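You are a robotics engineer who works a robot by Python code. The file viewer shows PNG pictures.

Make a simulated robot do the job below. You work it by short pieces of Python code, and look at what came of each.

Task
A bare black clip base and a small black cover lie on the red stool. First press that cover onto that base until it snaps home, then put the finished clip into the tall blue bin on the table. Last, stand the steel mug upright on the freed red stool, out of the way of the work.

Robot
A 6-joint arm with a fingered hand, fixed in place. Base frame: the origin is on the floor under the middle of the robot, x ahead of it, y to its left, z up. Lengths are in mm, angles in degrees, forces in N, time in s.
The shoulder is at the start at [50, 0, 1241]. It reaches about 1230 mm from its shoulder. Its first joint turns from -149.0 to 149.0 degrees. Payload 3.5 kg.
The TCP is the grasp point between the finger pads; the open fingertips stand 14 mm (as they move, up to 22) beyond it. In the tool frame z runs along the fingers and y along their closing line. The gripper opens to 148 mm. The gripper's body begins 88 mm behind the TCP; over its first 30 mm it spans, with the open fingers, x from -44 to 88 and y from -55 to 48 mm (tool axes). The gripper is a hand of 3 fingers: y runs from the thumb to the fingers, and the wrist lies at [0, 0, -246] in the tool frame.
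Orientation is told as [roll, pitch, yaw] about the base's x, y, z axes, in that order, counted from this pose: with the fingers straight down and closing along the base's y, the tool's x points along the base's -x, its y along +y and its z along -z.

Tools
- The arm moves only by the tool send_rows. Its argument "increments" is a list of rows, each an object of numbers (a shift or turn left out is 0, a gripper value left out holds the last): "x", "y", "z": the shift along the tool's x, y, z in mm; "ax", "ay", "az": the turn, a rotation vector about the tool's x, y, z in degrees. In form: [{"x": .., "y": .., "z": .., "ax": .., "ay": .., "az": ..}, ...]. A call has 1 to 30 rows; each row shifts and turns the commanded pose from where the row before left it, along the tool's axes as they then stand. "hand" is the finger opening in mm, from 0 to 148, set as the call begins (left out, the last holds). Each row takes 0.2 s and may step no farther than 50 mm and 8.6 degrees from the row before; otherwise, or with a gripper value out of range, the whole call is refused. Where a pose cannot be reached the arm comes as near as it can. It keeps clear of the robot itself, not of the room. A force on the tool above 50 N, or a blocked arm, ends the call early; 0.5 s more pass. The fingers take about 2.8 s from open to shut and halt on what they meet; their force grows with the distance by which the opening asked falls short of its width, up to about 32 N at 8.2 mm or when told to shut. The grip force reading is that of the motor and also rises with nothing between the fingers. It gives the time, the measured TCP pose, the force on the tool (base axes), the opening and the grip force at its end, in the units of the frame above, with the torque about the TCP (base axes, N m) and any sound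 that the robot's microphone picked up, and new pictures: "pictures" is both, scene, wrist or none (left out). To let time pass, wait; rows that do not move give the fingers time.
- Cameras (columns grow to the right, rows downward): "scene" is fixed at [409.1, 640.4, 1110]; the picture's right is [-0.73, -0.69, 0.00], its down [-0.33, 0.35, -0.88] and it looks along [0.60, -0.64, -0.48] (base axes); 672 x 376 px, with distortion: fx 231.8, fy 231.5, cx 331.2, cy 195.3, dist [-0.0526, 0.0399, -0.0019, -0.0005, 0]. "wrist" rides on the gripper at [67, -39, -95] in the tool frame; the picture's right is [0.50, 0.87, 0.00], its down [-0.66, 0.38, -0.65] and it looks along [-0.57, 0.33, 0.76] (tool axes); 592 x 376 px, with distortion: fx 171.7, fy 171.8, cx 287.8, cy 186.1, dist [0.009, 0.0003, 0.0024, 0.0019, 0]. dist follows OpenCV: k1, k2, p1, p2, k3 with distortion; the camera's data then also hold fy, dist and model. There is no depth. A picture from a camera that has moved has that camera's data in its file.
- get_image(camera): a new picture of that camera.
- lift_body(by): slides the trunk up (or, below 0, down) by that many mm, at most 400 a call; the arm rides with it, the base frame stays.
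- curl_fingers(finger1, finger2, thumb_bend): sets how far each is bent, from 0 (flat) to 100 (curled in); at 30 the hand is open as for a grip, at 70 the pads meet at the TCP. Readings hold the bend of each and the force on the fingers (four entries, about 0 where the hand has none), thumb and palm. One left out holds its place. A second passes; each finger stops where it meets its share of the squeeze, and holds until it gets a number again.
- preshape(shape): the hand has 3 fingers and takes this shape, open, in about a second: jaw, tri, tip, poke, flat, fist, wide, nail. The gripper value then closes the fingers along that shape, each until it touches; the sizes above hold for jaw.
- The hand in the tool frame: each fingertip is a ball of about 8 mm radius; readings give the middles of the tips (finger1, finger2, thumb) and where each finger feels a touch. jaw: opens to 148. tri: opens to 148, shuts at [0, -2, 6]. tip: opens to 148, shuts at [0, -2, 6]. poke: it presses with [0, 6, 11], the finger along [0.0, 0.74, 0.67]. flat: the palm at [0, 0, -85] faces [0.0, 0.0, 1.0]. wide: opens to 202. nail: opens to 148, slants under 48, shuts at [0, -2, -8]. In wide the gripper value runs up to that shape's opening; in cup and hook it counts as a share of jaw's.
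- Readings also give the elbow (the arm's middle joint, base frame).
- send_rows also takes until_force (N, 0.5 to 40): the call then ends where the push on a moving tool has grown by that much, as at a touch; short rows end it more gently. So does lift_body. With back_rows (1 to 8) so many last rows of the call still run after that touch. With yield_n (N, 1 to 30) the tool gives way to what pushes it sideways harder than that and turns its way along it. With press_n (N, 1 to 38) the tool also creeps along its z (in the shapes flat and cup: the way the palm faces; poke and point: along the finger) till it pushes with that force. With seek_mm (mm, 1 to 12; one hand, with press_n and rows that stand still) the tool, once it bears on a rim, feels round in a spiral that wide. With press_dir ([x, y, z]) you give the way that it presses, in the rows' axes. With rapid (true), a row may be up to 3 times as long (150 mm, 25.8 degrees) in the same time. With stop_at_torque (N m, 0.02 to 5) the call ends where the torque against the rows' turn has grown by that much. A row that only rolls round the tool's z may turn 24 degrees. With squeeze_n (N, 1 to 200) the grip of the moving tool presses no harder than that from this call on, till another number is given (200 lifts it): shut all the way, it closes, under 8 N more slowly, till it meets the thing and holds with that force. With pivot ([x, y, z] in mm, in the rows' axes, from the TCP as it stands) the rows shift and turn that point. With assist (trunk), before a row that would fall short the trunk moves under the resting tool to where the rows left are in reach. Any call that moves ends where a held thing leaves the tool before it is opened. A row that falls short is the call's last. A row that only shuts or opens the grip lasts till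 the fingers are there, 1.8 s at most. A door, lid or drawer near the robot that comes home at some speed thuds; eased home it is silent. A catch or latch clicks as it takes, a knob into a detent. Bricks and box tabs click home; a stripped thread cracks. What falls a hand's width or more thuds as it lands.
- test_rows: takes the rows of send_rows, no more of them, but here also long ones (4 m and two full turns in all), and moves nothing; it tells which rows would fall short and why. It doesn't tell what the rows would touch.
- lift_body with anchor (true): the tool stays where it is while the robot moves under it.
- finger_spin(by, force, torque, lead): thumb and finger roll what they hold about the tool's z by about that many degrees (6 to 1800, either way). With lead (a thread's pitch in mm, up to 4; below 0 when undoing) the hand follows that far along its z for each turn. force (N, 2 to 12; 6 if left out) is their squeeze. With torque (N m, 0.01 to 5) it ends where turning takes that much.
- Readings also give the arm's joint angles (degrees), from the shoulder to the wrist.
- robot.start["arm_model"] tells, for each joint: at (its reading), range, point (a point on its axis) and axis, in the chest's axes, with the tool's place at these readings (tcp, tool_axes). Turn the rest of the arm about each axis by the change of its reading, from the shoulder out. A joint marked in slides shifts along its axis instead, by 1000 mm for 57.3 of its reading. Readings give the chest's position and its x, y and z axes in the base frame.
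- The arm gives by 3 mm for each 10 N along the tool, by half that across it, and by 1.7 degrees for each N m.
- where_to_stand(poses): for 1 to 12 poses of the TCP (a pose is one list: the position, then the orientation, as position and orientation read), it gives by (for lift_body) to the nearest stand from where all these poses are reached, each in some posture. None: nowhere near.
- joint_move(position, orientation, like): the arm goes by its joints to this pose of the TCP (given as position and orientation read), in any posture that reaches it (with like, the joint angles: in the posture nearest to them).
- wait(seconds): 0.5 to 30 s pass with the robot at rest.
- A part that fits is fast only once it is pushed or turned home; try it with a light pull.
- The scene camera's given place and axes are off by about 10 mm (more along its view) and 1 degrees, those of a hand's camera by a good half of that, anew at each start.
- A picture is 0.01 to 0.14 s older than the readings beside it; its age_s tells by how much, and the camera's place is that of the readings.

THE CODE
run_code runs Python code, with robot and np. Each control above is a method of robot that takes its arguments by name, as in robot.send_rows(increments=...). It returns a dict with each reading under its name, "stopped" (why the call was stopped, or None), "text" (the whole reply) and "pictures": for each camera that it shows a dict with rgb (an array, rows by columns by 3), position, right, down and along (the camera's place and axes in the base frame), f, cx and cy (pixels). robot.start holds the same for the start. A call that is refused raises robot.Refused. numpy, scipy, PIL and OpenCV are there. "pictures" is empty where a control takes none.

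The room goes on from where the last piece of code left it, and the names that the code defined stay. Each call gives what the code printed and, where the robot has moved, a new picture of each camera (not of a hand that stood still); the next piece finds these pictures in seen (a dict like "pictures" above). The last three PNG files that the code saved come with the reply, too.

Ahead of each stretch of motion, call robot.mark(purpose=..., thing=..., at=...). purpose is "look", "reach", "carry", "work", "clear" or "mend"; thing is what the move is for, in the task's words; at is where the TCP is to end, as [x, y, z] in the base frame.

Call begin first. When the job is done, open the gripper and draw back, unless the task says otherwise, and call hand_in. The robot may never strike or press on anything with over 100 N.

Request:
begin()

```text
The code runs in /workdir/runs/start0.
t: 0.0
position: [620.3, -211.2, 995.1]
orientation: [0.0, 0.0, -0.1]
force: [-0.5, -0.2, -0.2]
wrist_torque: [-0.01, -0.01, -0.02]
finger_gap: 147.8
grip_force: 0.1
shape: jaw
bend: [30.0, 30.0, 30.0]
finger forces: [0.1, 0.0, 0.0, 0.0, 0.0, 0.0]
fingertips: [[70.5, 40.9, 5.8], [-71.6, 41.0, 6.4], [-0.3, -82.7, 5.5]]
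joint angles: [20.3, 0.0, 4.8, 4.8, 0.0, -90.0, -110.3]
elbow: [528.3, -174.7, 1242.2]
trunk travel left (down, up): [-756.0, 214.0]
chest position: [-0.3, 0.1, 1241.4]
chest axes: [[1.0, 0.0, 0.0], [0.0, 1.0, 0.0], [0.0, 0.0, 1.0]]
at 0 s; pictures: scene, wrist
```

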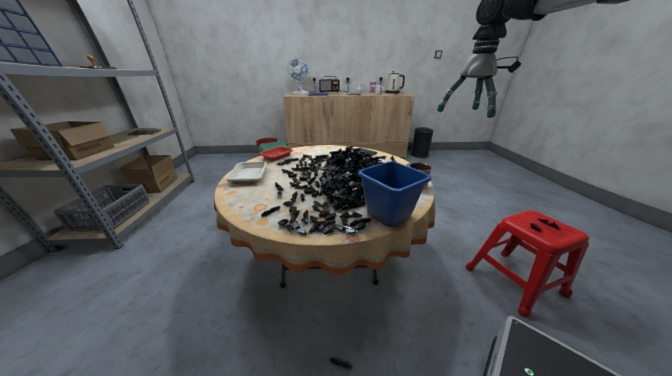

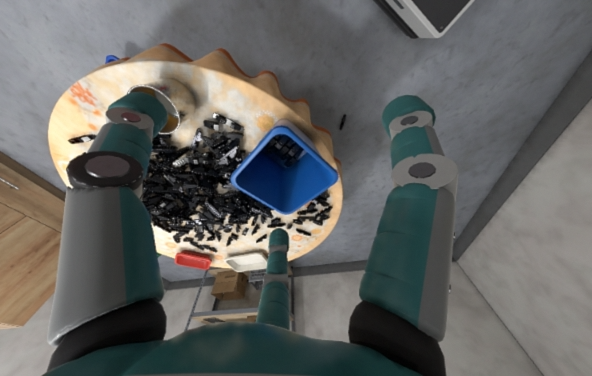

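```python
import numpy as np, cv2
from PIL import Image
print(robot.start.keys())
for k,v in robot.start.items():
    if k!='pictures': print(k, v)
for c,p in robot.start['pictures'].items():
    print(c,{k:v for k,v in p.items() if k!='rgb'})
s=robot.start['pictures']['scene']['rgb']
w=robot.start['pictures']['wrist']['rgb']
def crop(img,x0,y0,x1,y1,k,name):
    im=Image.fromarray(img[y0:y1,x0:x1]).resize(((x1-x0)*k,(y1-y0)*k),Image.BICUBIC); im.save(name)
crop(s,460,190,610,330,7,'stool.png')
crop(s,200,120,460,290,5,'table.png')
crop(w,30,20,370,290,4,'wr.png')
```

```text
dict_keys(['stopped', 'text', 't', 'position', 'orientation', 'force', 'wrist_torque', 'finger_gap', 'grip_force', 'shape', 'bend', 'finger forces', 'fingertips', 'joint angles', 'elbow', 'trunk travel left (down, up)', 'chest position', 'chest axes', 'pictures', 'arm_model'])
stopped None
text t: 0.0
position: [620.3, -211.2, 995.1]
orientation: [0.0, 0.0, -0.1]
force: [-0.5, -0.2, -0.2]
wrist_torque: [-0.01, -0.01, -0.02]
finger_gap: 147.8
grip_force: 0.1
shape: jaw
bend: [30.0, 30.0, 30.0]
finger forces: [0.1, 0.0, 0.0, 0.0, 0.0, 0.0]
fingertips: [[70.5, 40.9, 5.8], [-71.6, 41.0, 6.4], [-0.3, -82.7, 5.5]]
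joint angles: [20.3, 0.0, 4.8, 4.8, 0.0, -90.0, -110.3]
elbow: [528.3, -174.7, 1242.2]
trunk travel left (down, up): [-756.0, 214.0]
chest position: [-0.3, 0.1, 1241.4]
chest axes: [[1.0, 0.0, 0.0], [0.0, 1.0, 0.0], [0.0, 0.0, 1.0]]
t 0.0
position [620.3, -211.2, 995.1]
orientation [0.0, 0.0, -0.1]
force [-0.5, -0.2, -0.2]
wrist_torque [-0.01, -0.01, -0.02]
finger_gap 147.8
grip_force 0.1
shape jaw
bend [30.0, 30.0, 30.0]
finger forces [0.1, 0.0, 0.0, 0.0, 0.0, 0.0]
fingertips [[70.5, 40.9, 5.8], [-71.6, 41.0, 6.4], [-0.3, -82.7, 5.5]]
joint angles [20.3, 0.0, 4.8, 4.8, 0.0, -90.0, -110.3]
elbow [528.3, -174.7, 1242.2]
trunk travel left (down, up) [-756.0, 214.0]
chest position [-0.3, 0.1, 1241.4]
chest axes [[1.0, 0.0, 0.0], [0.0, 1.0, 0.0], [0.0, 0.0, 1.0]]
arm_model {'at': [20.28, 0.0, 4.81, 4.81, 0.02, -89.95, -110.29], 'range': [[-147.0, 147.0], [0.0, 0.0], [0.0, 16.0], [0.0, 16.0], [-164.0, 164.0], [-115.0, 115.0], [-172.0, 172.0]], 'point': [[50.0, 0.0, -109.9], [50.0, 0.0, 0.1], [428.9, -140.0, 0.1], [526.4, -176.0, 0.1], [526.4, -176.0, 0.1], [620.2, -210.7, 0.1], [620.3, -210.7, -64.9]], 'axis': [[0.0, 0.0, -1.0], [0.0, 0.0, 0.0], [0.938, -0.3466, 0.0], [0.938, -0.3466, 0.0], [0.938, -0.3466, 0.0], [-0.3466, -0.938, -0.0004], [0.0009, 0.0, -1.0]], 'slides': [False, False, True, True, False, False, False], 'tcp': [620.4, -210.7, -245.6], 'tool_axes': [[-1.0, -0.0003, -0.0009], [-0.0003, 1.0, 0.0], [0.0009, 0.0, -1.0]]}
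scene {'position': array([ 409.1,  640.4, 1110. ]), 'right': array([-0.7262, -0.6875,  0.    ]), 'down': array([-0.332 ,  0.3507, -0.8757]), 'along': array([ 0.602 , -0.6359, -0.4829]), 'f': 231.8, 'cx': 331.2, 'cy': 195.3, 'fy': 231.5, 'dist': array([-0.0526,  0.0399, -0.0019, -0.0005,  0.    ]), 'model': 'radial', 'age_s': 0.088}
wrist {'position': array([ 552.2, -249.6, 1090.9]), 'right': array([-5.003e-01,  8.659e-01,  1.000e-04]), 'down': array([0.6546, 0.3782, 0.6545]), 'along': array([ 0.5667,  0.3275, -0.756 ]), 'f': 171.7, 'cx': 287.8, 'cy': 186.1, 'fy': 171.8, 'dist': array([0.009 , 0.0003, 0.0024, 0.0019, 0.    ]), 'model': 'radial', 'age_s': 0.094}
at 0 s; pictures: stool.png, table.png, wr.png
```

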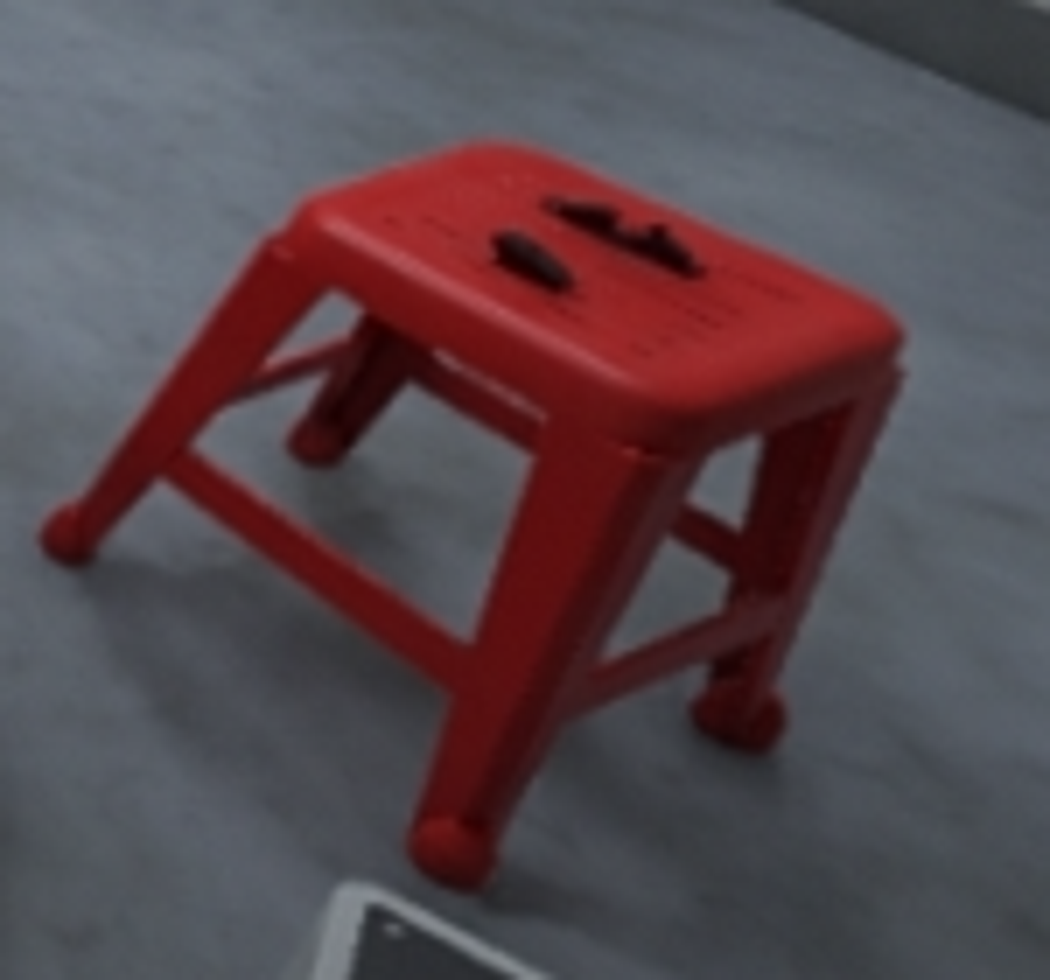

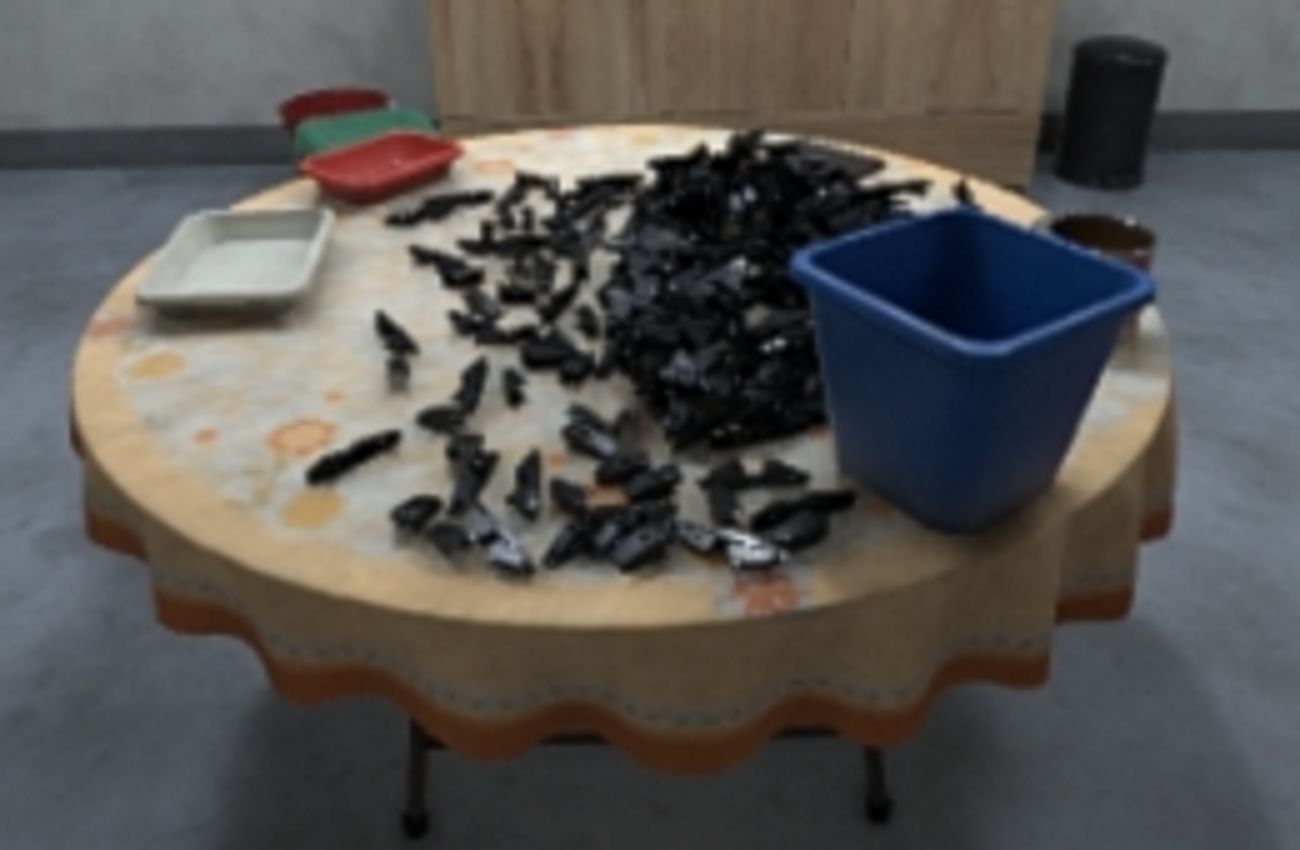

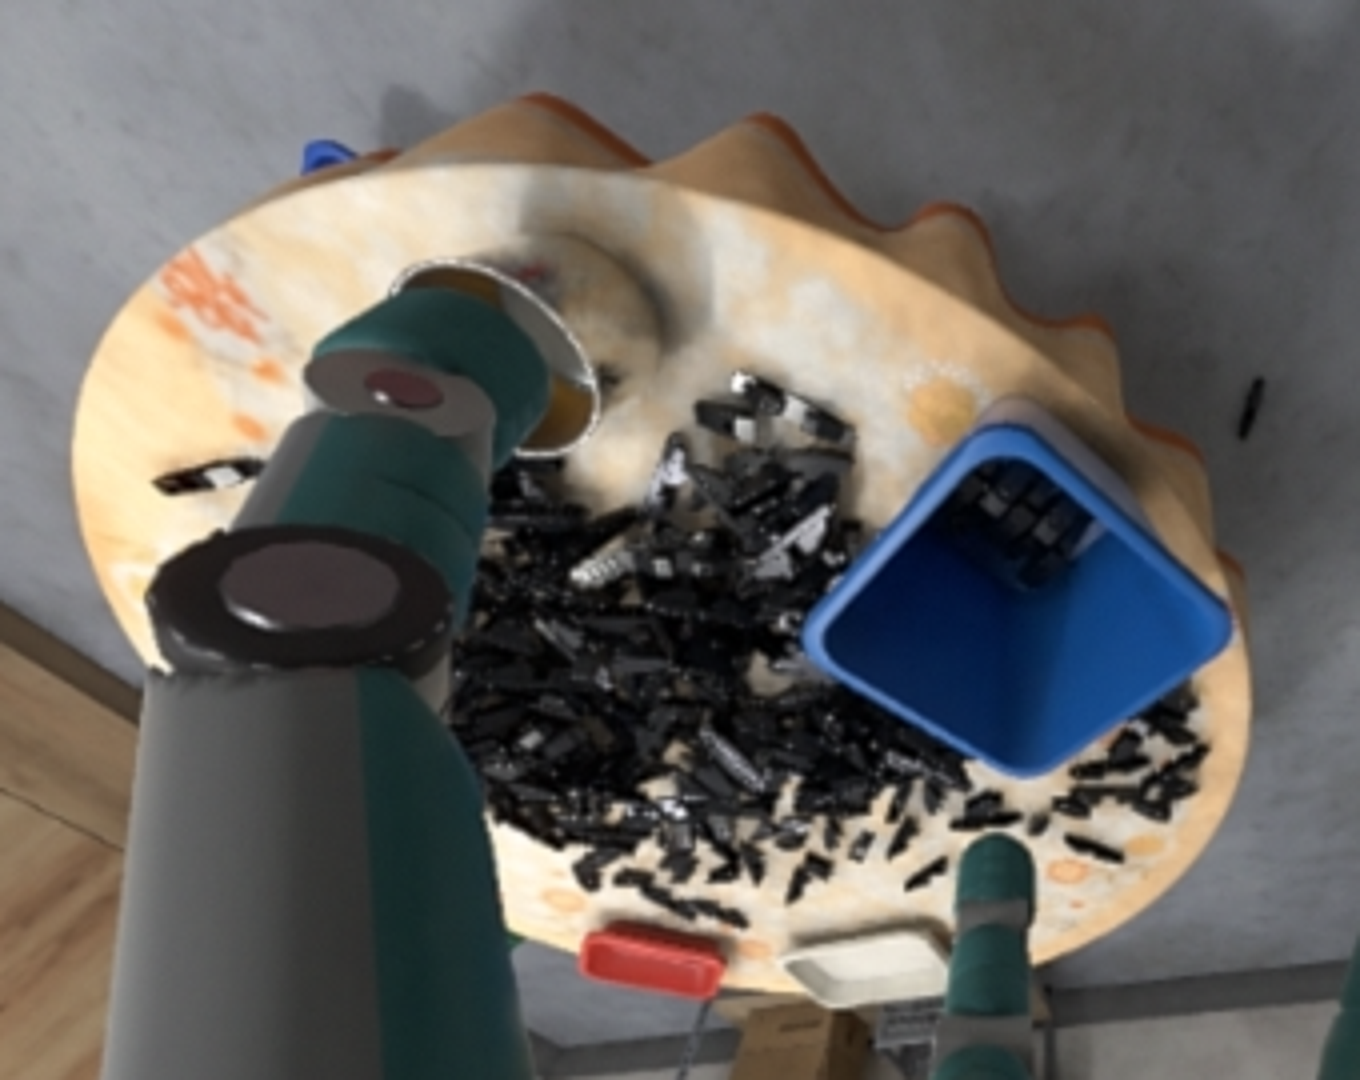

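```python
from scipy.spatial.transform import Rotation as Rot
def Kd(p):
    return np.array([[p['f'],0,p['cx']],[0,p.get('fy',p['f']),p['cy']],[0,0,1.]]), np.array(p['dist'],float)
def ray(p,u,v):
    K,d=Kd(p)
    n=cv2.undistortPointsIter(np.array([[[u,v]]],float),K,d,None,None,(cv2.TERM_CRITERIA_COUNT|cv2.TERM_CRITERIA_EPS,100,1e-9))[0,0]
    r=n[0]*np.array(p['right'])+n[1]*np.array(p['down'])+np.array(p['along'])
    return np.array(p['position'],float), r/np.linalg.norm(r)
def onz(p,u,v,z):
    o,r=ray(p,u,v); return o+r*(z-o[2])/r[2]
def proj(p,X):
    K,d=Kd(p); X=np.atleast_2d(np.array(X,float))-np.array(p['position'])
    c=np.stack([X@np.array(p['right']),X@np.array(p['down']),X@np.array(p['along'])],1)
    return cv2.projectPoints(c,np.zeros(3),np.zeros(3),K,d)[0][:,0]
def tri(*obs):
    A=np.zeros((3,3));b=np.zeros(3);rs=[]
    for p,u,v in obs:
        o,r=ray(p,u,v);M=np.eye(3)-np.outer(r,r);A+=M;b+=M@o;rs.append((o,M))
    X=np.linalg.solve(A,b)
    return X,[round(float(np.linalg.norm(M@(X-o))),1) for o,M in rs]
np.set_printoptions(precision=1,suppress=True)
S0=robot.start['pictures']['scene'];W0=robot.start['pictures']['wrist']
def c2(x0,y0,k): return lambda u,v:(x0+(u+.5)/k-.5,y0+(v+.5)/k-.5)
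cs=c2(460,190,7); ct=c2(200,120,5); cw=c2(30,20,4)
for f in [(68,540),(452,855),(738,718),(315,440)]:
    print('foot',onz(S0,*cs(*f),15))
for z in (250,300,350,400,450):
    print(z,[onz(S0,*cs(*f),z) for f in [(295,205),(670,420),(915,320),(500,135)]], 'cover',onz(S0,*cs(532,262),z+8),'base',onz(S0,*cs(545,205),z+3),onz(S0,*cs(703,272),z+3))
# bin corners
print('bin')
sc=[(792,262),(975,358),(1155,285),(965,208)]
wc=[(1025,778),(1232,625),(1000,425),(803,635)]
for a,b in zip(sc,wc): print(tri((S0,*ct(*a)),(W0,*cw(*b))))
print('mug',tri((S0,*ct(1100,232)),(W0,*cw(490,358))))
print('red tray',tri((S0,*ct(380,158)),(W0,*cw(652,965))))
print('floor clip',tri((S0,341,362),(W0,*cw(1252,408))))
```

```text
foot [ 491.2 -719.9   15. ]
foot [ 194.1 -578.9   15. ]
foot [  53.6 -880.7   15. ]
foot [  353.3 -1025.8    15. ]
250 [array([  443.4, -1027.5,   250. ]), array([ 173.3, -881.7,  250. ]), array([   42.9, -1176.9,   250. ]), array([  319.4, -1312.5,   250. ])] cover [  273. -1051.   258.] base [  273.8 -1180.7   253. ] [  165.5 -1142.7   253. ]
300 [array([ 441.4, -930.5,  300. ]), array([ 187. , -793.2,  300. ]), array([   64.2, -1071.2,   300. ]), array([  324.6, -1199. ,   300. ])] cover [ 280.9 -951.8  308. ] base [  281.7 -1074.4   303. ] [  179.7 -1038.6   303. ]
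350 [array([ 439.4, -833.6,  350. ]), array([ 200.7, -704.7,  350. ]), array([  85.5, -965.6,  350. ]), array([  329.8, -1085.4,   350. ])] cover [ 288.9 -852.5  358. ] base [ 289.6 -968.2  353. ] [ 193.9 -934.6  353. ]
400 [array([ 437.4, -736.6,  400. ]), array([ 214.4, -616.2,  400. ]), array([ 106.8, -859.9,  400. ]), array([ 335.1, -971.9,  400. ])] cover [ 296.9 -753.2  408. ] base [ 297.5 -861.9  403. ] [ 208.1 -830.6  403. ]
450 [array([ 435.4, -639.6,  450. ]), array([ 228.1, -527.7,  450. ]), array([ 128.1, -754.3,  450. ]), array([ 340.3, -858.3,  450. ])] cover [ 304.9 -654.   458. ] base [ 305.4 -755.7  453. ] [ 222.3 -726.6  453. ]
bin
(array([913.7, -48. , 747.1]), [1.4, 1.4])
(array([723.1,  -5.8, 744.8]), [3.9, 3.9])
(array([ 679.8, -196.1,  750.9]), [3.0, 3.0])
(array([ 867.1, -239.9,  748.8]), [6.1, 6.1])
mug (array([ 826.7, -459.2,  674.2]), [8.0, 8.0])
red tray (array([1774.4, -235.7,  587.3]), [9.2, 9.2])
floor clip (array([725.6, 244.9,  17. ]), [0.1, 0.1])
at 0 s; pictures: none, as the robot has not moved
```

```python
R0=np.diag([-1.,1,-1])
def Rof(o): return Rot.from_euler('xyz',o,degrees=True).as_matrix()@R0
cur={'p':np.array(robot.start['position'],float),'R':Rof(robot.start['orientation'])}
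def rows_path(p0,Ra,wps,step=45,astep=8):
    rows=[];p=np.array(p0,float);R=Ra.copy()
    for wp in wps:
        p1=np.array(wp[0],float);R1=Rof(wp[1]) if np.ndim(wp[1])==1 else wp[1]
        st=wp[2] if len(wp)>2 else step
        rv=Rot.from_matrix(R.T@R1).as_rotvec(degrees=True)
        n=max(1,int(np.ceil(max(np.linalg.norm(p1-p)/st,np.linalg.norm(rv)/astep)-1e-6)))
        dp=(p1-p)/n;dR=Rot.from_rotvec(rv/n,degrees=True).as_matrix()
        for i in range(n):
            d=R.T@dp
            rows.append(dict(x=float(d[0]),y=float(d[1]),z=float(d[2]),ax=float(rv[0]/n),ay=float(rv[1]/n),az=float(rv[2]/n)))
            R=R@dR
        p=p1
    return rows
print(onz(S0,*cs(497,245),408),onz(S0,*cs(570,283),408))
for tgt in [(290,-760,995),(290,-760,950),(290,-760,900),(290,-760,560)]:
    rows=rows_path(cur['p'],cur['R'],[(tgt,(0,0,-19))])
    print(tgt,len(rows),robot.test_rows(increments=rows)['text'])
print(robot.where_to_stand(poses=[[290,-760,560,0,0,-19]])['text'])
print(robot.where_to_stand(poses=[[290,-760,410,0,0,-19],[290,-760,480,0,0,-19]])['text'])
print(robot.where_to_stand(poses=[[290,-760,410,0,0,-19],[290,-760,560,0,0,-19]])['text'])
# table edge
for z in (520,550,580):
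    print(z,[onz(S0,*ct(*q),z)[:2] for q in [(75,380),(600,625),(1170,370),(620,125)]],[onz(W0,*cw(*q),z)[:2] for q in [(72,450),(500,163),(900,265),(1250,700),(780,992)]])
```

```text
[ 317.8 -762.1  408. ] [ 274.8 -740.1  408. ]
(290, -760, 995) 15 every row is in reach
fingertips at the last pose, as now bent (base frame): [[238.0, -698.0, 989.0], [372.0, -744.0, 990.0], [265.0, -838.0, 989.0]]
(290, -760, 950) 15 would fall short: row 2, 3, 4, 5, 6, 7, 9, 11, 13, 15 (row 2: the arm can't take that pose from this posture; short by 44.0 mm and 1.0 degrees; no clear posture reaches the last pose from here; with assist the robot looks for a place from which the rows are in reach)
fingertips at the last pose, as now bent (base frame): [[238.0, -698.0, 944.0], [372.0, -744.0, 945.0], [265.0, -838.0, 944.0]]
(290, -760, 900) 15 would fall short: row 1, 2, 3, 4, 5, 6, 7, 8, 9, 10, 11, 12, 13, 14, 15 (row 1: the arm can't take that pose from this posture; short by 33.0 mm and 1.0 degrees; no clear posture reaches the last pose from here; with assist the robot looks for a place from which the rows are in reach)
fingertips at the last pose, as now bent (base frame): [[238.0, -698.0, 895.0], [372.0, -744.0, 895.0], [265.0, -838.0, 895.0]]
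(290, -760, 560) 18 would fall short: row 1, 2, 3, 4, 5, 6, 7, 8, 9, 10, 11, 12, 13, 14, 15, 16, 17, 18 (row 1: the arm can't take that pose from this posture; short by 41.0 mm and 1.0 degrees; no clear posture reaches the last pose from here; with assist the robot looks for a place from which the rows are in reach)
fingertips at the last pose, as now bent (base frame): [[238.0, -698.0, 554.0], [372.0, -744.0, 554.0], [265.0, -838.0, 554.0]]
by: None
by: None
by: None
520 [array([1590.9,  292.2]), array([908.8, 176.9]), array([ 756.2, -529.1]), array([1826.1, -759.6])] [array([1177.2, -837.5]), array([ 772. , -536.2]), array([ 693.2, -280.4]), array([900.2, 238.9]), array([1904.1,   -9.6])]
550 [array([1530.8,  309.9]), array([883.4, 200.4]), array([ 738.5, -469.6]), array([1754.1, -688.4])] [array([1144.3, -806.7]), array([ 760.4, -521.1]), array([ 685.8, -278.8]), array([881.9, 213.2]), array([1833. ,  -22.2])]
580 [array([1470.7,  327.7]), array([858., 224.]), array([ 720.9, -410.2]), array([1682. , -617.2])] [array([1111.5, -775.8]), array([ 748.9, -506.1]), array([ 678.4, -277.2]), array([863.6, 187.6]), array([1762. ,  -34.8])]
at 0 s; pictures: scene, wrist
```

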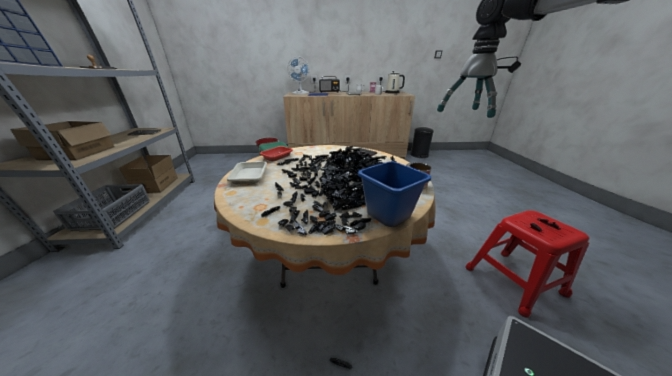

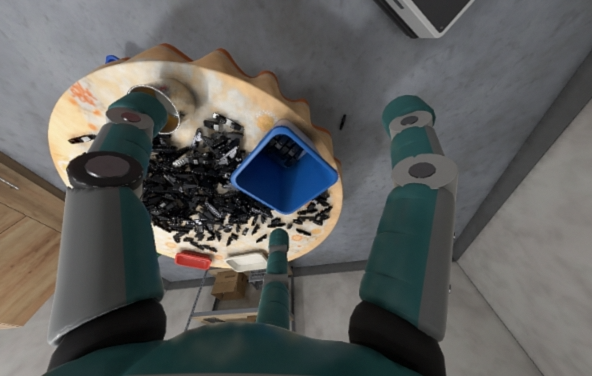

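```python
for dz in (2,5,10,20,30,50,-10,-30,-50):
    print(dz,robot.test_rows(increments=[dict(z=dz)])['text'].split('\n')[0])
print(robot.test_rows(increments=[dict(z=2)]*20)['text'])
print(robot.test_rows(increments=[dict(z=10)]*10)['text'])
for z in (995,945,900,895,795,695,645,595,545,495,445,420,395):
    print(z,robot.where_to_stand(poses=[[290,-760,z,0,0,-19]])['text'])
print(robot.test_rows(increments=[dict(ax=5)]*4)['text'])
print(robot.test_rows(increments=[dict(ay=5)]*4)['text'])
```

```text
2 every row is in reach
5 would fall short: row 1 (row 1: the arm can't take that pose from this posture; short by 5.0 mm and 0.0 degrees; no clear posture reaches the last pose from here; with assist the robot looks for a place from which the rows are in reach)
10 would fall short: row 1 (row 1: the arm can't take that pose from this posture; short by 10.0 mm and 0.0 degrees; no clear posture reaches the last pose from here; with assist the robot looks for a place from which the rows are in reach)
20 would fall short: row 1 (row 1: the arm can't take that pose from this posture; short by 20.0 mm and 0.0 degrees; no clear posture reaches the last pose from here; with assist the robot looks for a place from which the rows are in reach)
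30 would fall short: row 1 (row 1: the arm can't take that pose from this posture; short by 29.0 mm and 0.0 degrees; no clear posture reaches the last pose from here; with assist the robot looks for a place from which the rows are in reach)
50 would fall short: row 1 (row 1: the arm can't take that pose from this posture; short by 49.0 mm and 0.0 degrees; the last pose is in reach with the trunk moved by -50.0 mm; with assist the robot looks for a place from which the rows are in reach)
-10 would fall short: row 1 (row 1: the arm can't take that pose from this posture; short by 10.0 mm and 0.0 degrees; no clear posture reaches the last pose from here; with assist the robot looks for a place from which the rows are in reach)
-30 would fall short: row 1 (row 1: the arm can't take that pose from this posture; short by 31.0 mm and 0.0 degrees; no clear posture reaches the last pose from here; with assist the robot looks for a place from which the rows are in reach)
-50 would fall short: row 1 (row 1: the arm can't take that pose from this posture; short by 51.0 mm and 0.0 degrees; the last pose is in reach with the trunk moved by 50.0 mm; with assist the robot looks for a place from which the rows are in reach)
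would fall short: row 2, 4, 6, 8, 10, 12, 14, 16, 18, 20 (row 2: the arm can't take that pose from this posture; short by 4.0 mm and 0.0 degrees; no clear posture reaches the last pose from here; with assist the robot looks for a place from which the rows are in reach)
fingertips at the last pose, as now bent (base frame): [[549.0, -170.0, 950.0], [691.0, -170.0, 950.0], [621.0, -293.0, 950.0]]
would fall short: row 1, 2, 3, 4, 5, 6, 7, 8, 9, 10 (row 1: the arm can't take that pose from this posture; short by 10.0 mm and 0.0 degrees; the last pose is in reach with the trunk moved by -100.0 mm; with assist the robot looks for a place from which the rows are in reach)
fingertips at the last pose, as now bent (base frame): [[550.0, -170.0, 890.0], [692.0, -170.0, 890.0], [621.0, -293.0, 890.0]]
995 by: 0.0
945 by: None
900 by: None
895 by: -100.0
795 by: -200.0
695 by: -300.0
645 by: None
595 by: -400.0
545 by: None
495 by: -500.0
445 by: None
420 by: None
395 by: -600.0
every row is in reach
fingertips at the last pose, as now bent (base frame): [[549.0, -174.0, 976.0], [691.0, -174.0, 976.0], [620.0, -290.0, 1018.0]]
every row is in reach
fingertips at the last pose, as now bent (base frame): [[552.0, -170.0, 1014.0], [685.0, -170.0, 966.0], [618.0, -293.0, 990.0]]
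at 0 s; pictures: scene, wrist
```

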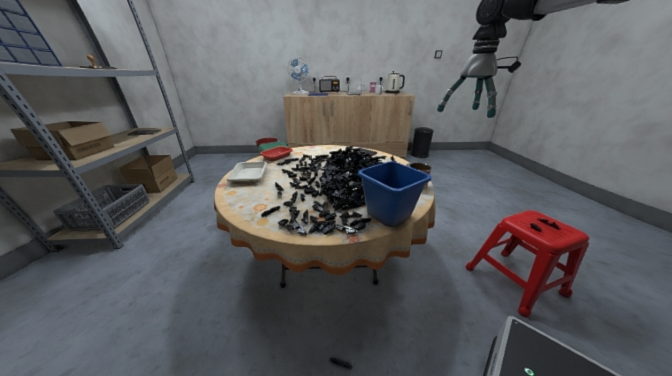

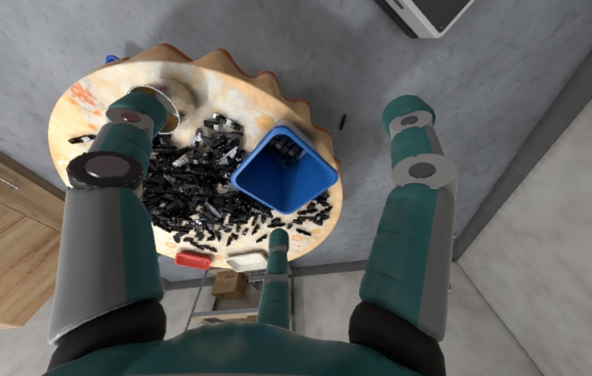

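```python
log=[]
def upd(r):
    cur['pm']=np.array(r['position'],float);cur['Rm']=Rof(r['orientation']);cur['r']=r;log.append(r)
    return r
def show(r):
    print('stopped',r['stopped']);print(r['text'])
def go(wps,step=45,astep=8,tail=0,**kw):
    rows=rows_path(cur['p'],cur['R'],wps,step,astep)+[dict(x=0)]*tail
    r=upd(robot.send_rows(increments=rows,**kw))
    if r['stopped'] is None:
        cur['p']=np.array(wps[-1][0],float);cur['R']=Rof(wps[-1][1]) if np.ndim(wps[-1][1])==1 else wps[-1][1]
    else:
        cur['p']=cur['pm'].copy();cur['R']=cur['Rm'].copy()
    return r
def lift(by,**kw):
    r=upd(robot.lift_body(by=by,**kw))
    if r['stopped'] is None: cur['p']=cur['p']+[0,0,by]
    else: cur['p']=cur['pm'].copy()
    return r
robot.mark(purpose='reach',thing='small black cover',at=[296,-751,595])
r=go([((296,-751,995.1),(0,0,-27))],pictures='both');show(r)
P1=r['pictures']
r=lift(-400);show(r)
Image.fromarray(P1['wrist']['rgb']).resize((1184,752),Image.BICUBIC).save('a.png')
```

```text
stopped None
t: 3.4
position: [297.8, -750.9, 996.3]
orientation: [0.3, 0.2, -27.1]
force: [0.0, -0.1, 0.2]
wrist_torque: [-0.01, 0.0, 0.0]
finger_gap: 147.8
grip_force: 0.0
shape: jaw
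bend: [30.0, 30.0, 30.0]
finger forces: [0.0, 0.0, 0.0, 0.0, 0.0, 0.1]
fingertips: [[70.5, 40.9, 5.8], [-71.6, 41.0, 6.4], [-0.3, -82.7, 5.5]]
joint angles: [71.8, 0.0, 10.1, 10.1, 0.1, -90.3, -134.7]
elbow: [265.9, -656.6, 1241.6]
joints allow a turn about the tool's z of: [300.0, -30.0]
trunk travel left (down, up): [-756.0, 214.0]
chest position: [-0.1, 0.3, 1241.4]
chest axes: [[1.0, 0.0, -0.0001], [0.0, 1.0, -0.0002], [0.0001, 0.0002, 1.0]]
stopped None
t: 8.2
position: [297.0, -750.9, 595.1]
orientation: [0.1, 0.2, -27.0]
force: [-1.0, 0.1, -0.3]
wrist_torque: [-0.01, 0.05, 0.01]
finger_gap: 147.8
grip_force: 0.0
shape: jaw
bend: [30.0, 30.0, 30.0]
finger forces: [0.1, 0.0, 0.1, 0.0, 0.0, 0.0]
fingertips: [[70.5, 40.9, 5.8], [-71.6, 41.0, 6.4], [-0.3, -82.7, 5.5]]
joint angles: [71.7, 0.0, 10.1, 10.1, 0.0, -90.2, -134.7]
elbow: [269.8, -656.7, 843.1]
trunk travel left (down, up): [-356.0, 614.0]
chest position: [-0.7, -0.4, 841.3]
chest axes: [[1.0, 0.0, 0.0], [0.0, 1.0, 0.0001], [0.0, -0.0001, 1.0]]
at 8 s; pictures: scene, wrist, a.png
```

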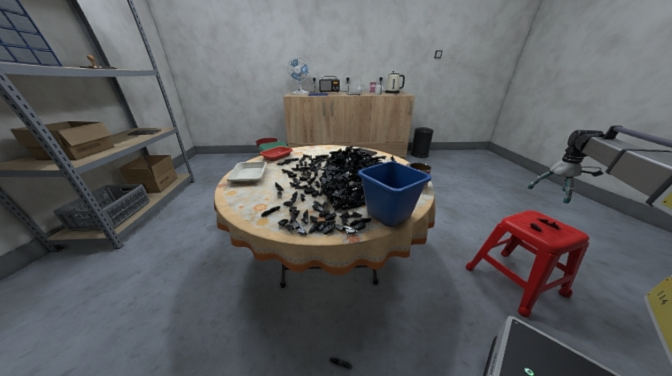

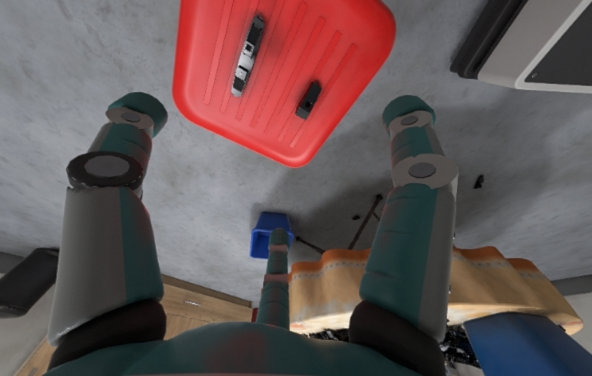

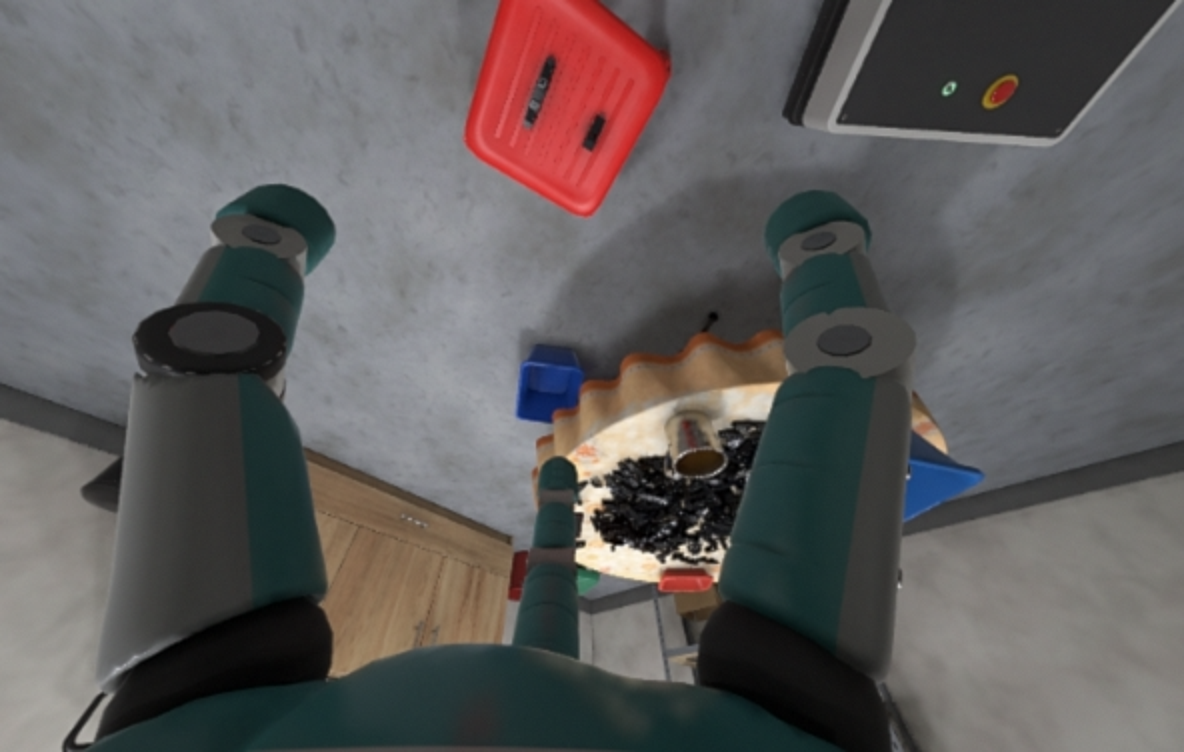

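```python
def grab(cam='wrist',n=8):
    ps=[robot.get_image(camera=cam)['pictures'][cam] for i in range(n)]
    p=dict(ps[-1]);p['rgb']=np.mean([q['rgb'].astype(float) for q in ps],0)
    return p
def cropg(p,x0,y0,x1,y1,k,name,gam=1.0,gain=1.0):
    a=np.asarray(p['rgb'],float)[y0:y1,x0:x1]/255
    a=cv2.resize(a,None,fx=k,fy=k,interpolation=cv2.INTER_CUBIC)
    a=np.clip(np.clip(a*gain,0,1)**gam*255,0,255).astype(np.uint8)
    Image.fromarray(a).save(name)
    return c2(x0,y0,k)
W1=P1['wrist'];W2=grab();S2=grab('scene')
print({k:v for k,v in W2.items() if k!='rgb'})
c_w2=cropg(W2,215,5,335,130,9,'a.png',0.6)
c_s2=cropg(S2,520,208,570,240,22,'b.png',0.6)
c_w1=cropg(W1,310,190,390,250,14,'c.png',0.8)
```

```text
{'position': array([ 220.2, -755.6,  689.4]), 'right': array([-0.1,  1. ,  0. ]), 'down': array([0.8, 0. , 0.7]), 'along': array([ 0.7,  0. , -0.8]), 'f': 171.7, 'cx': 287.8, 'cy': 186.1, 'fy': 171.8, 'dist': array([0., 0., 0., 0., 0.]), 'model': 'radial', 'age_s': 0.094}
at 8 s; pictures: a.png, b.png, c.png
```

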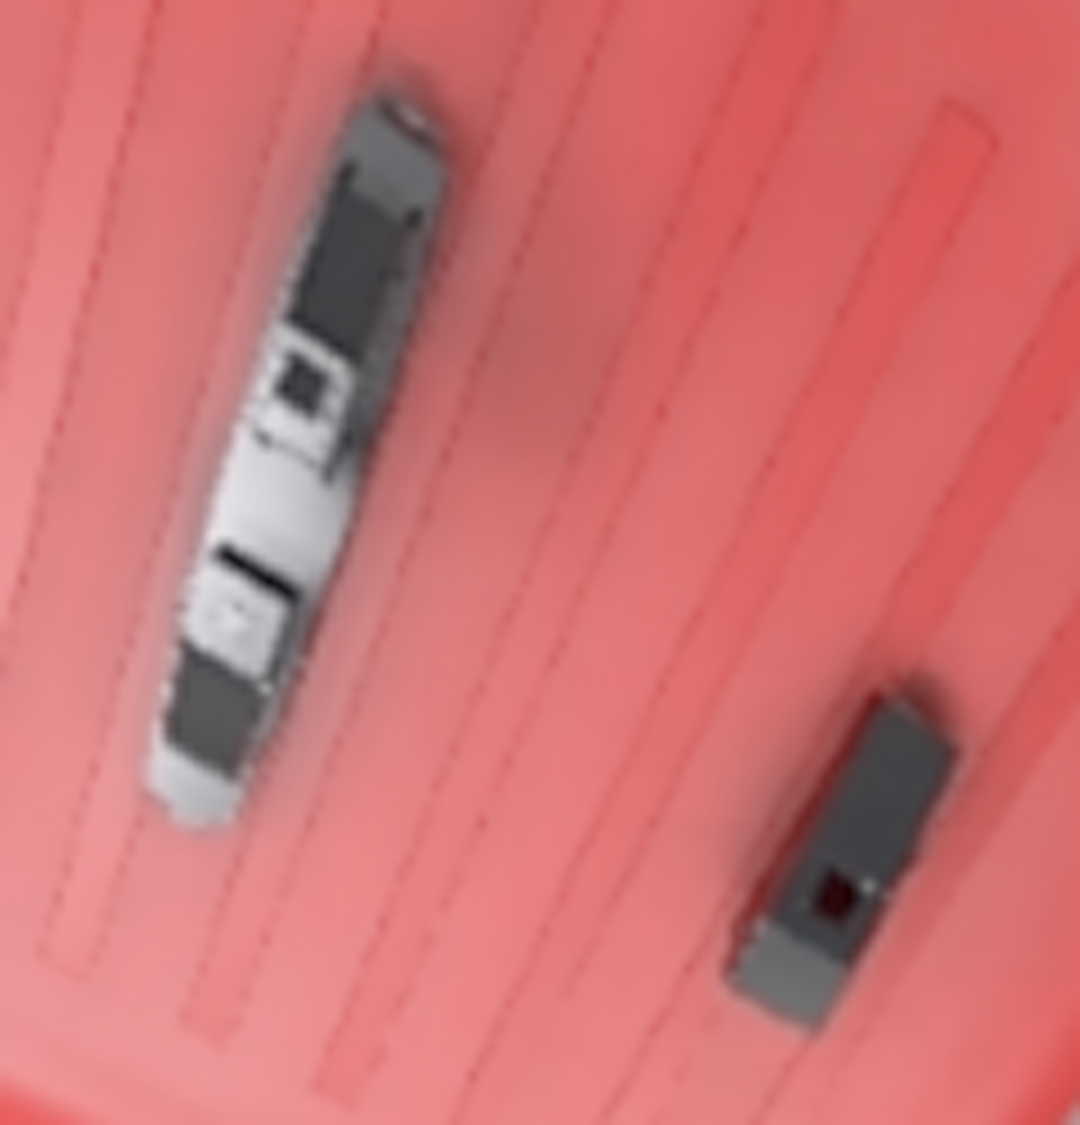

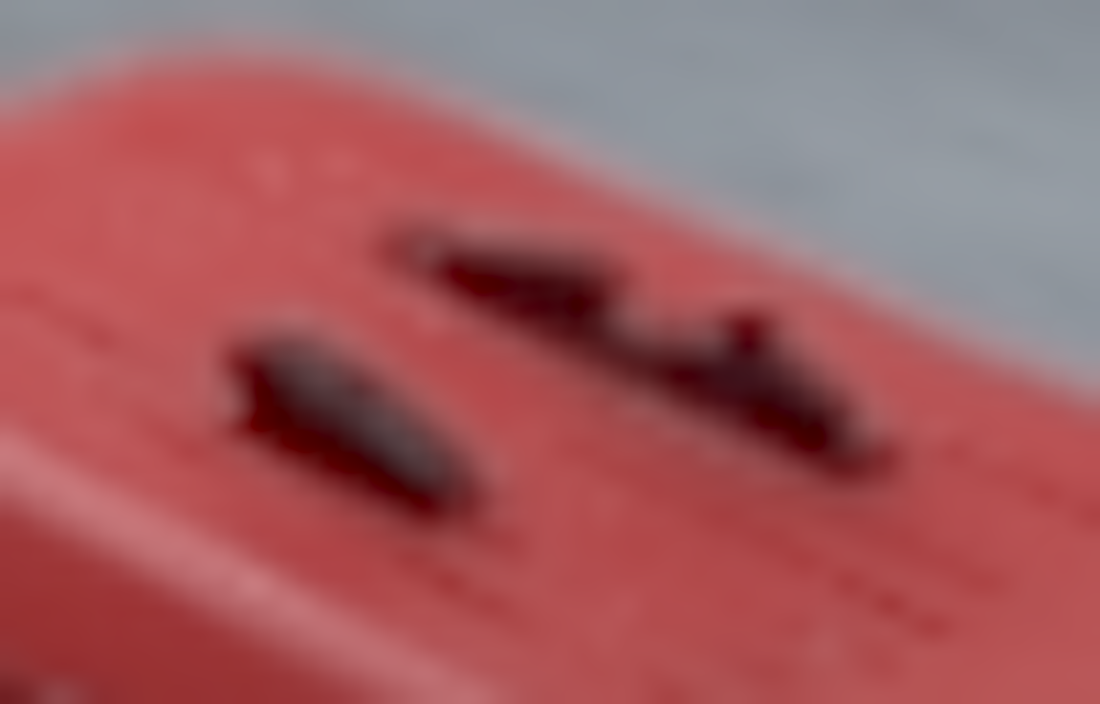

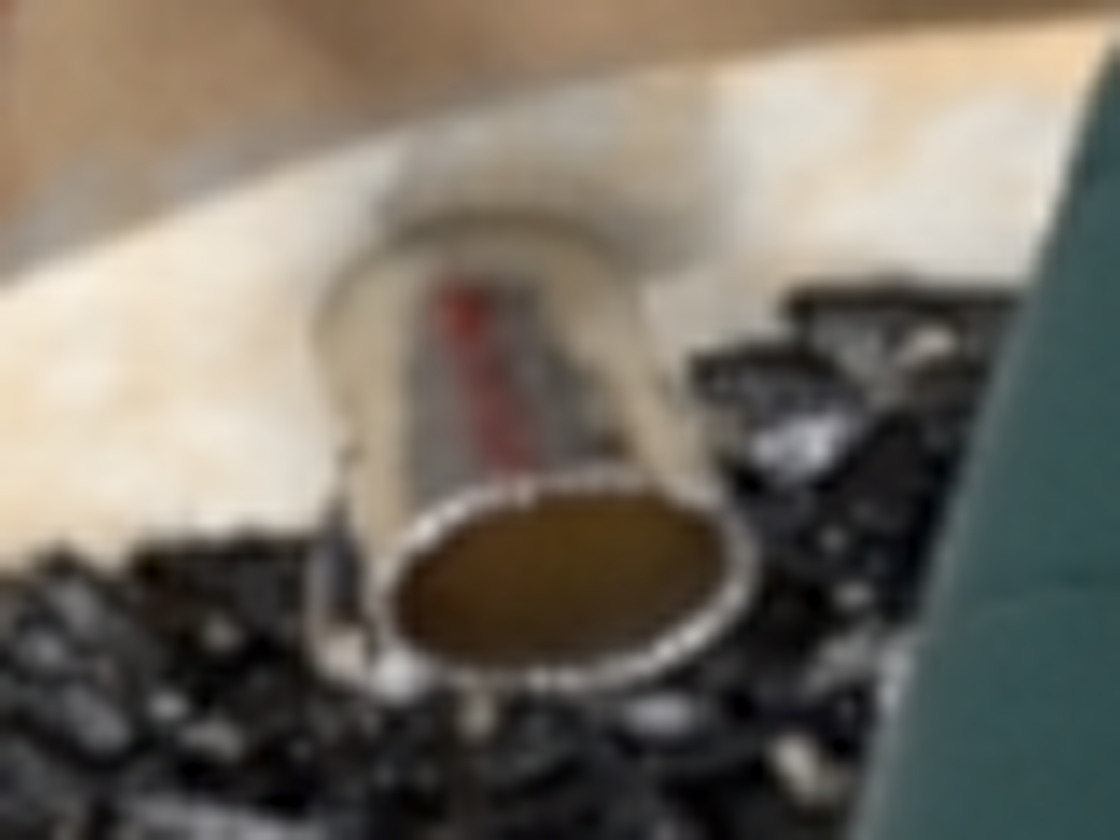

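```python
c_w1=cropg(W1,250,15,320,90,14,'a.png',0.6)
print('cover',tri((W2,*c_w2(845,860)),(S2,*c_s2(350,425))))
print('post',tri((W2,*c_w2(302,385)),(S2,*c_s2(748,325))))
print('base end -x',tri((W2,*c_w2(415,110)),(S2,*c_s2(885,465))))
print('base end +x',tri((W2,*c_w2(195,825)),(S2,*c_s2(395,240))))
def ortho(p,cx,cy,z,w,h,k,yaw=0,gam=0.6,name=None,grid=10):
    # top view: picture right = +u (yaw direction), up = +v
    us=(np.arange(int(w*k))+.5)/k-w/2; vs=h/2-(np.arange(int(h*k))+.5)/k
    U,V=np.meshgrid(us,vs);c,s=np.cos(np.radians(yaw)),np.sin(np.radians(yaw))
    X=np.stack([cx+c*U-s*V,cy+s*U+c*V,np.full_like(U,z)],-1).reshape(-1,3)
    uv=proj(p,X).reshape(U.shape+(2,)).astype(np.float32)
    a=cv2.remap(np.asarray(p['rgb'],np.float32),uv[...,0],uv[...,1],cv2.INTER_CUBIC)
    a=(np.clip(a/255,0,1)**gam*255).astype(np.uint8)
    if grid:
        for g in np.arange(-int(w/2//grid)*grid,w/2,grid):
            x=int((g+w/2)*k);cv2.line(a,(x,0),(x,8),(255,255,0),1);cv2.putText(a,str(int(g)),(x-8,22),0,0.4,(255,255,0),1)
            for g2 in np.arange(-int(h/2//grid)*grid,h/2,grid):
                cv2.circle(a,(x,int((h/2-g2)*k)),1,(0,255,255),-1)
        for g in np.arange(-int(h/2//grid)*grid,h/2,grid):
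            y=int((h/2-g)*k);cv2.putText(a,str(int(g)),(2,y+4),0,0.4,(255,255,0),1)
    if name: Image.fromarray(a).save(name)
    return a
ortho(W2,280,-800,405,180,180,6,name='b.png')
ortho(W1,280,-800,405,180,180,6,name='c.png');
```

```text
cover (array([ 293.1, -722.8,  421.7]), [7.2, 7.2])
post (array([ 236.7, -800.6,  438.3]), [6.5, 6.5])
base end -x (array([ 209.1, -786.4,  422.6]), [5.3, 5.3])
base end +x (array([ 293.8, -827.3,  419. ]), [7.3, 7.3])
at 8 s; pictures: a.png, b.png, c.png
```

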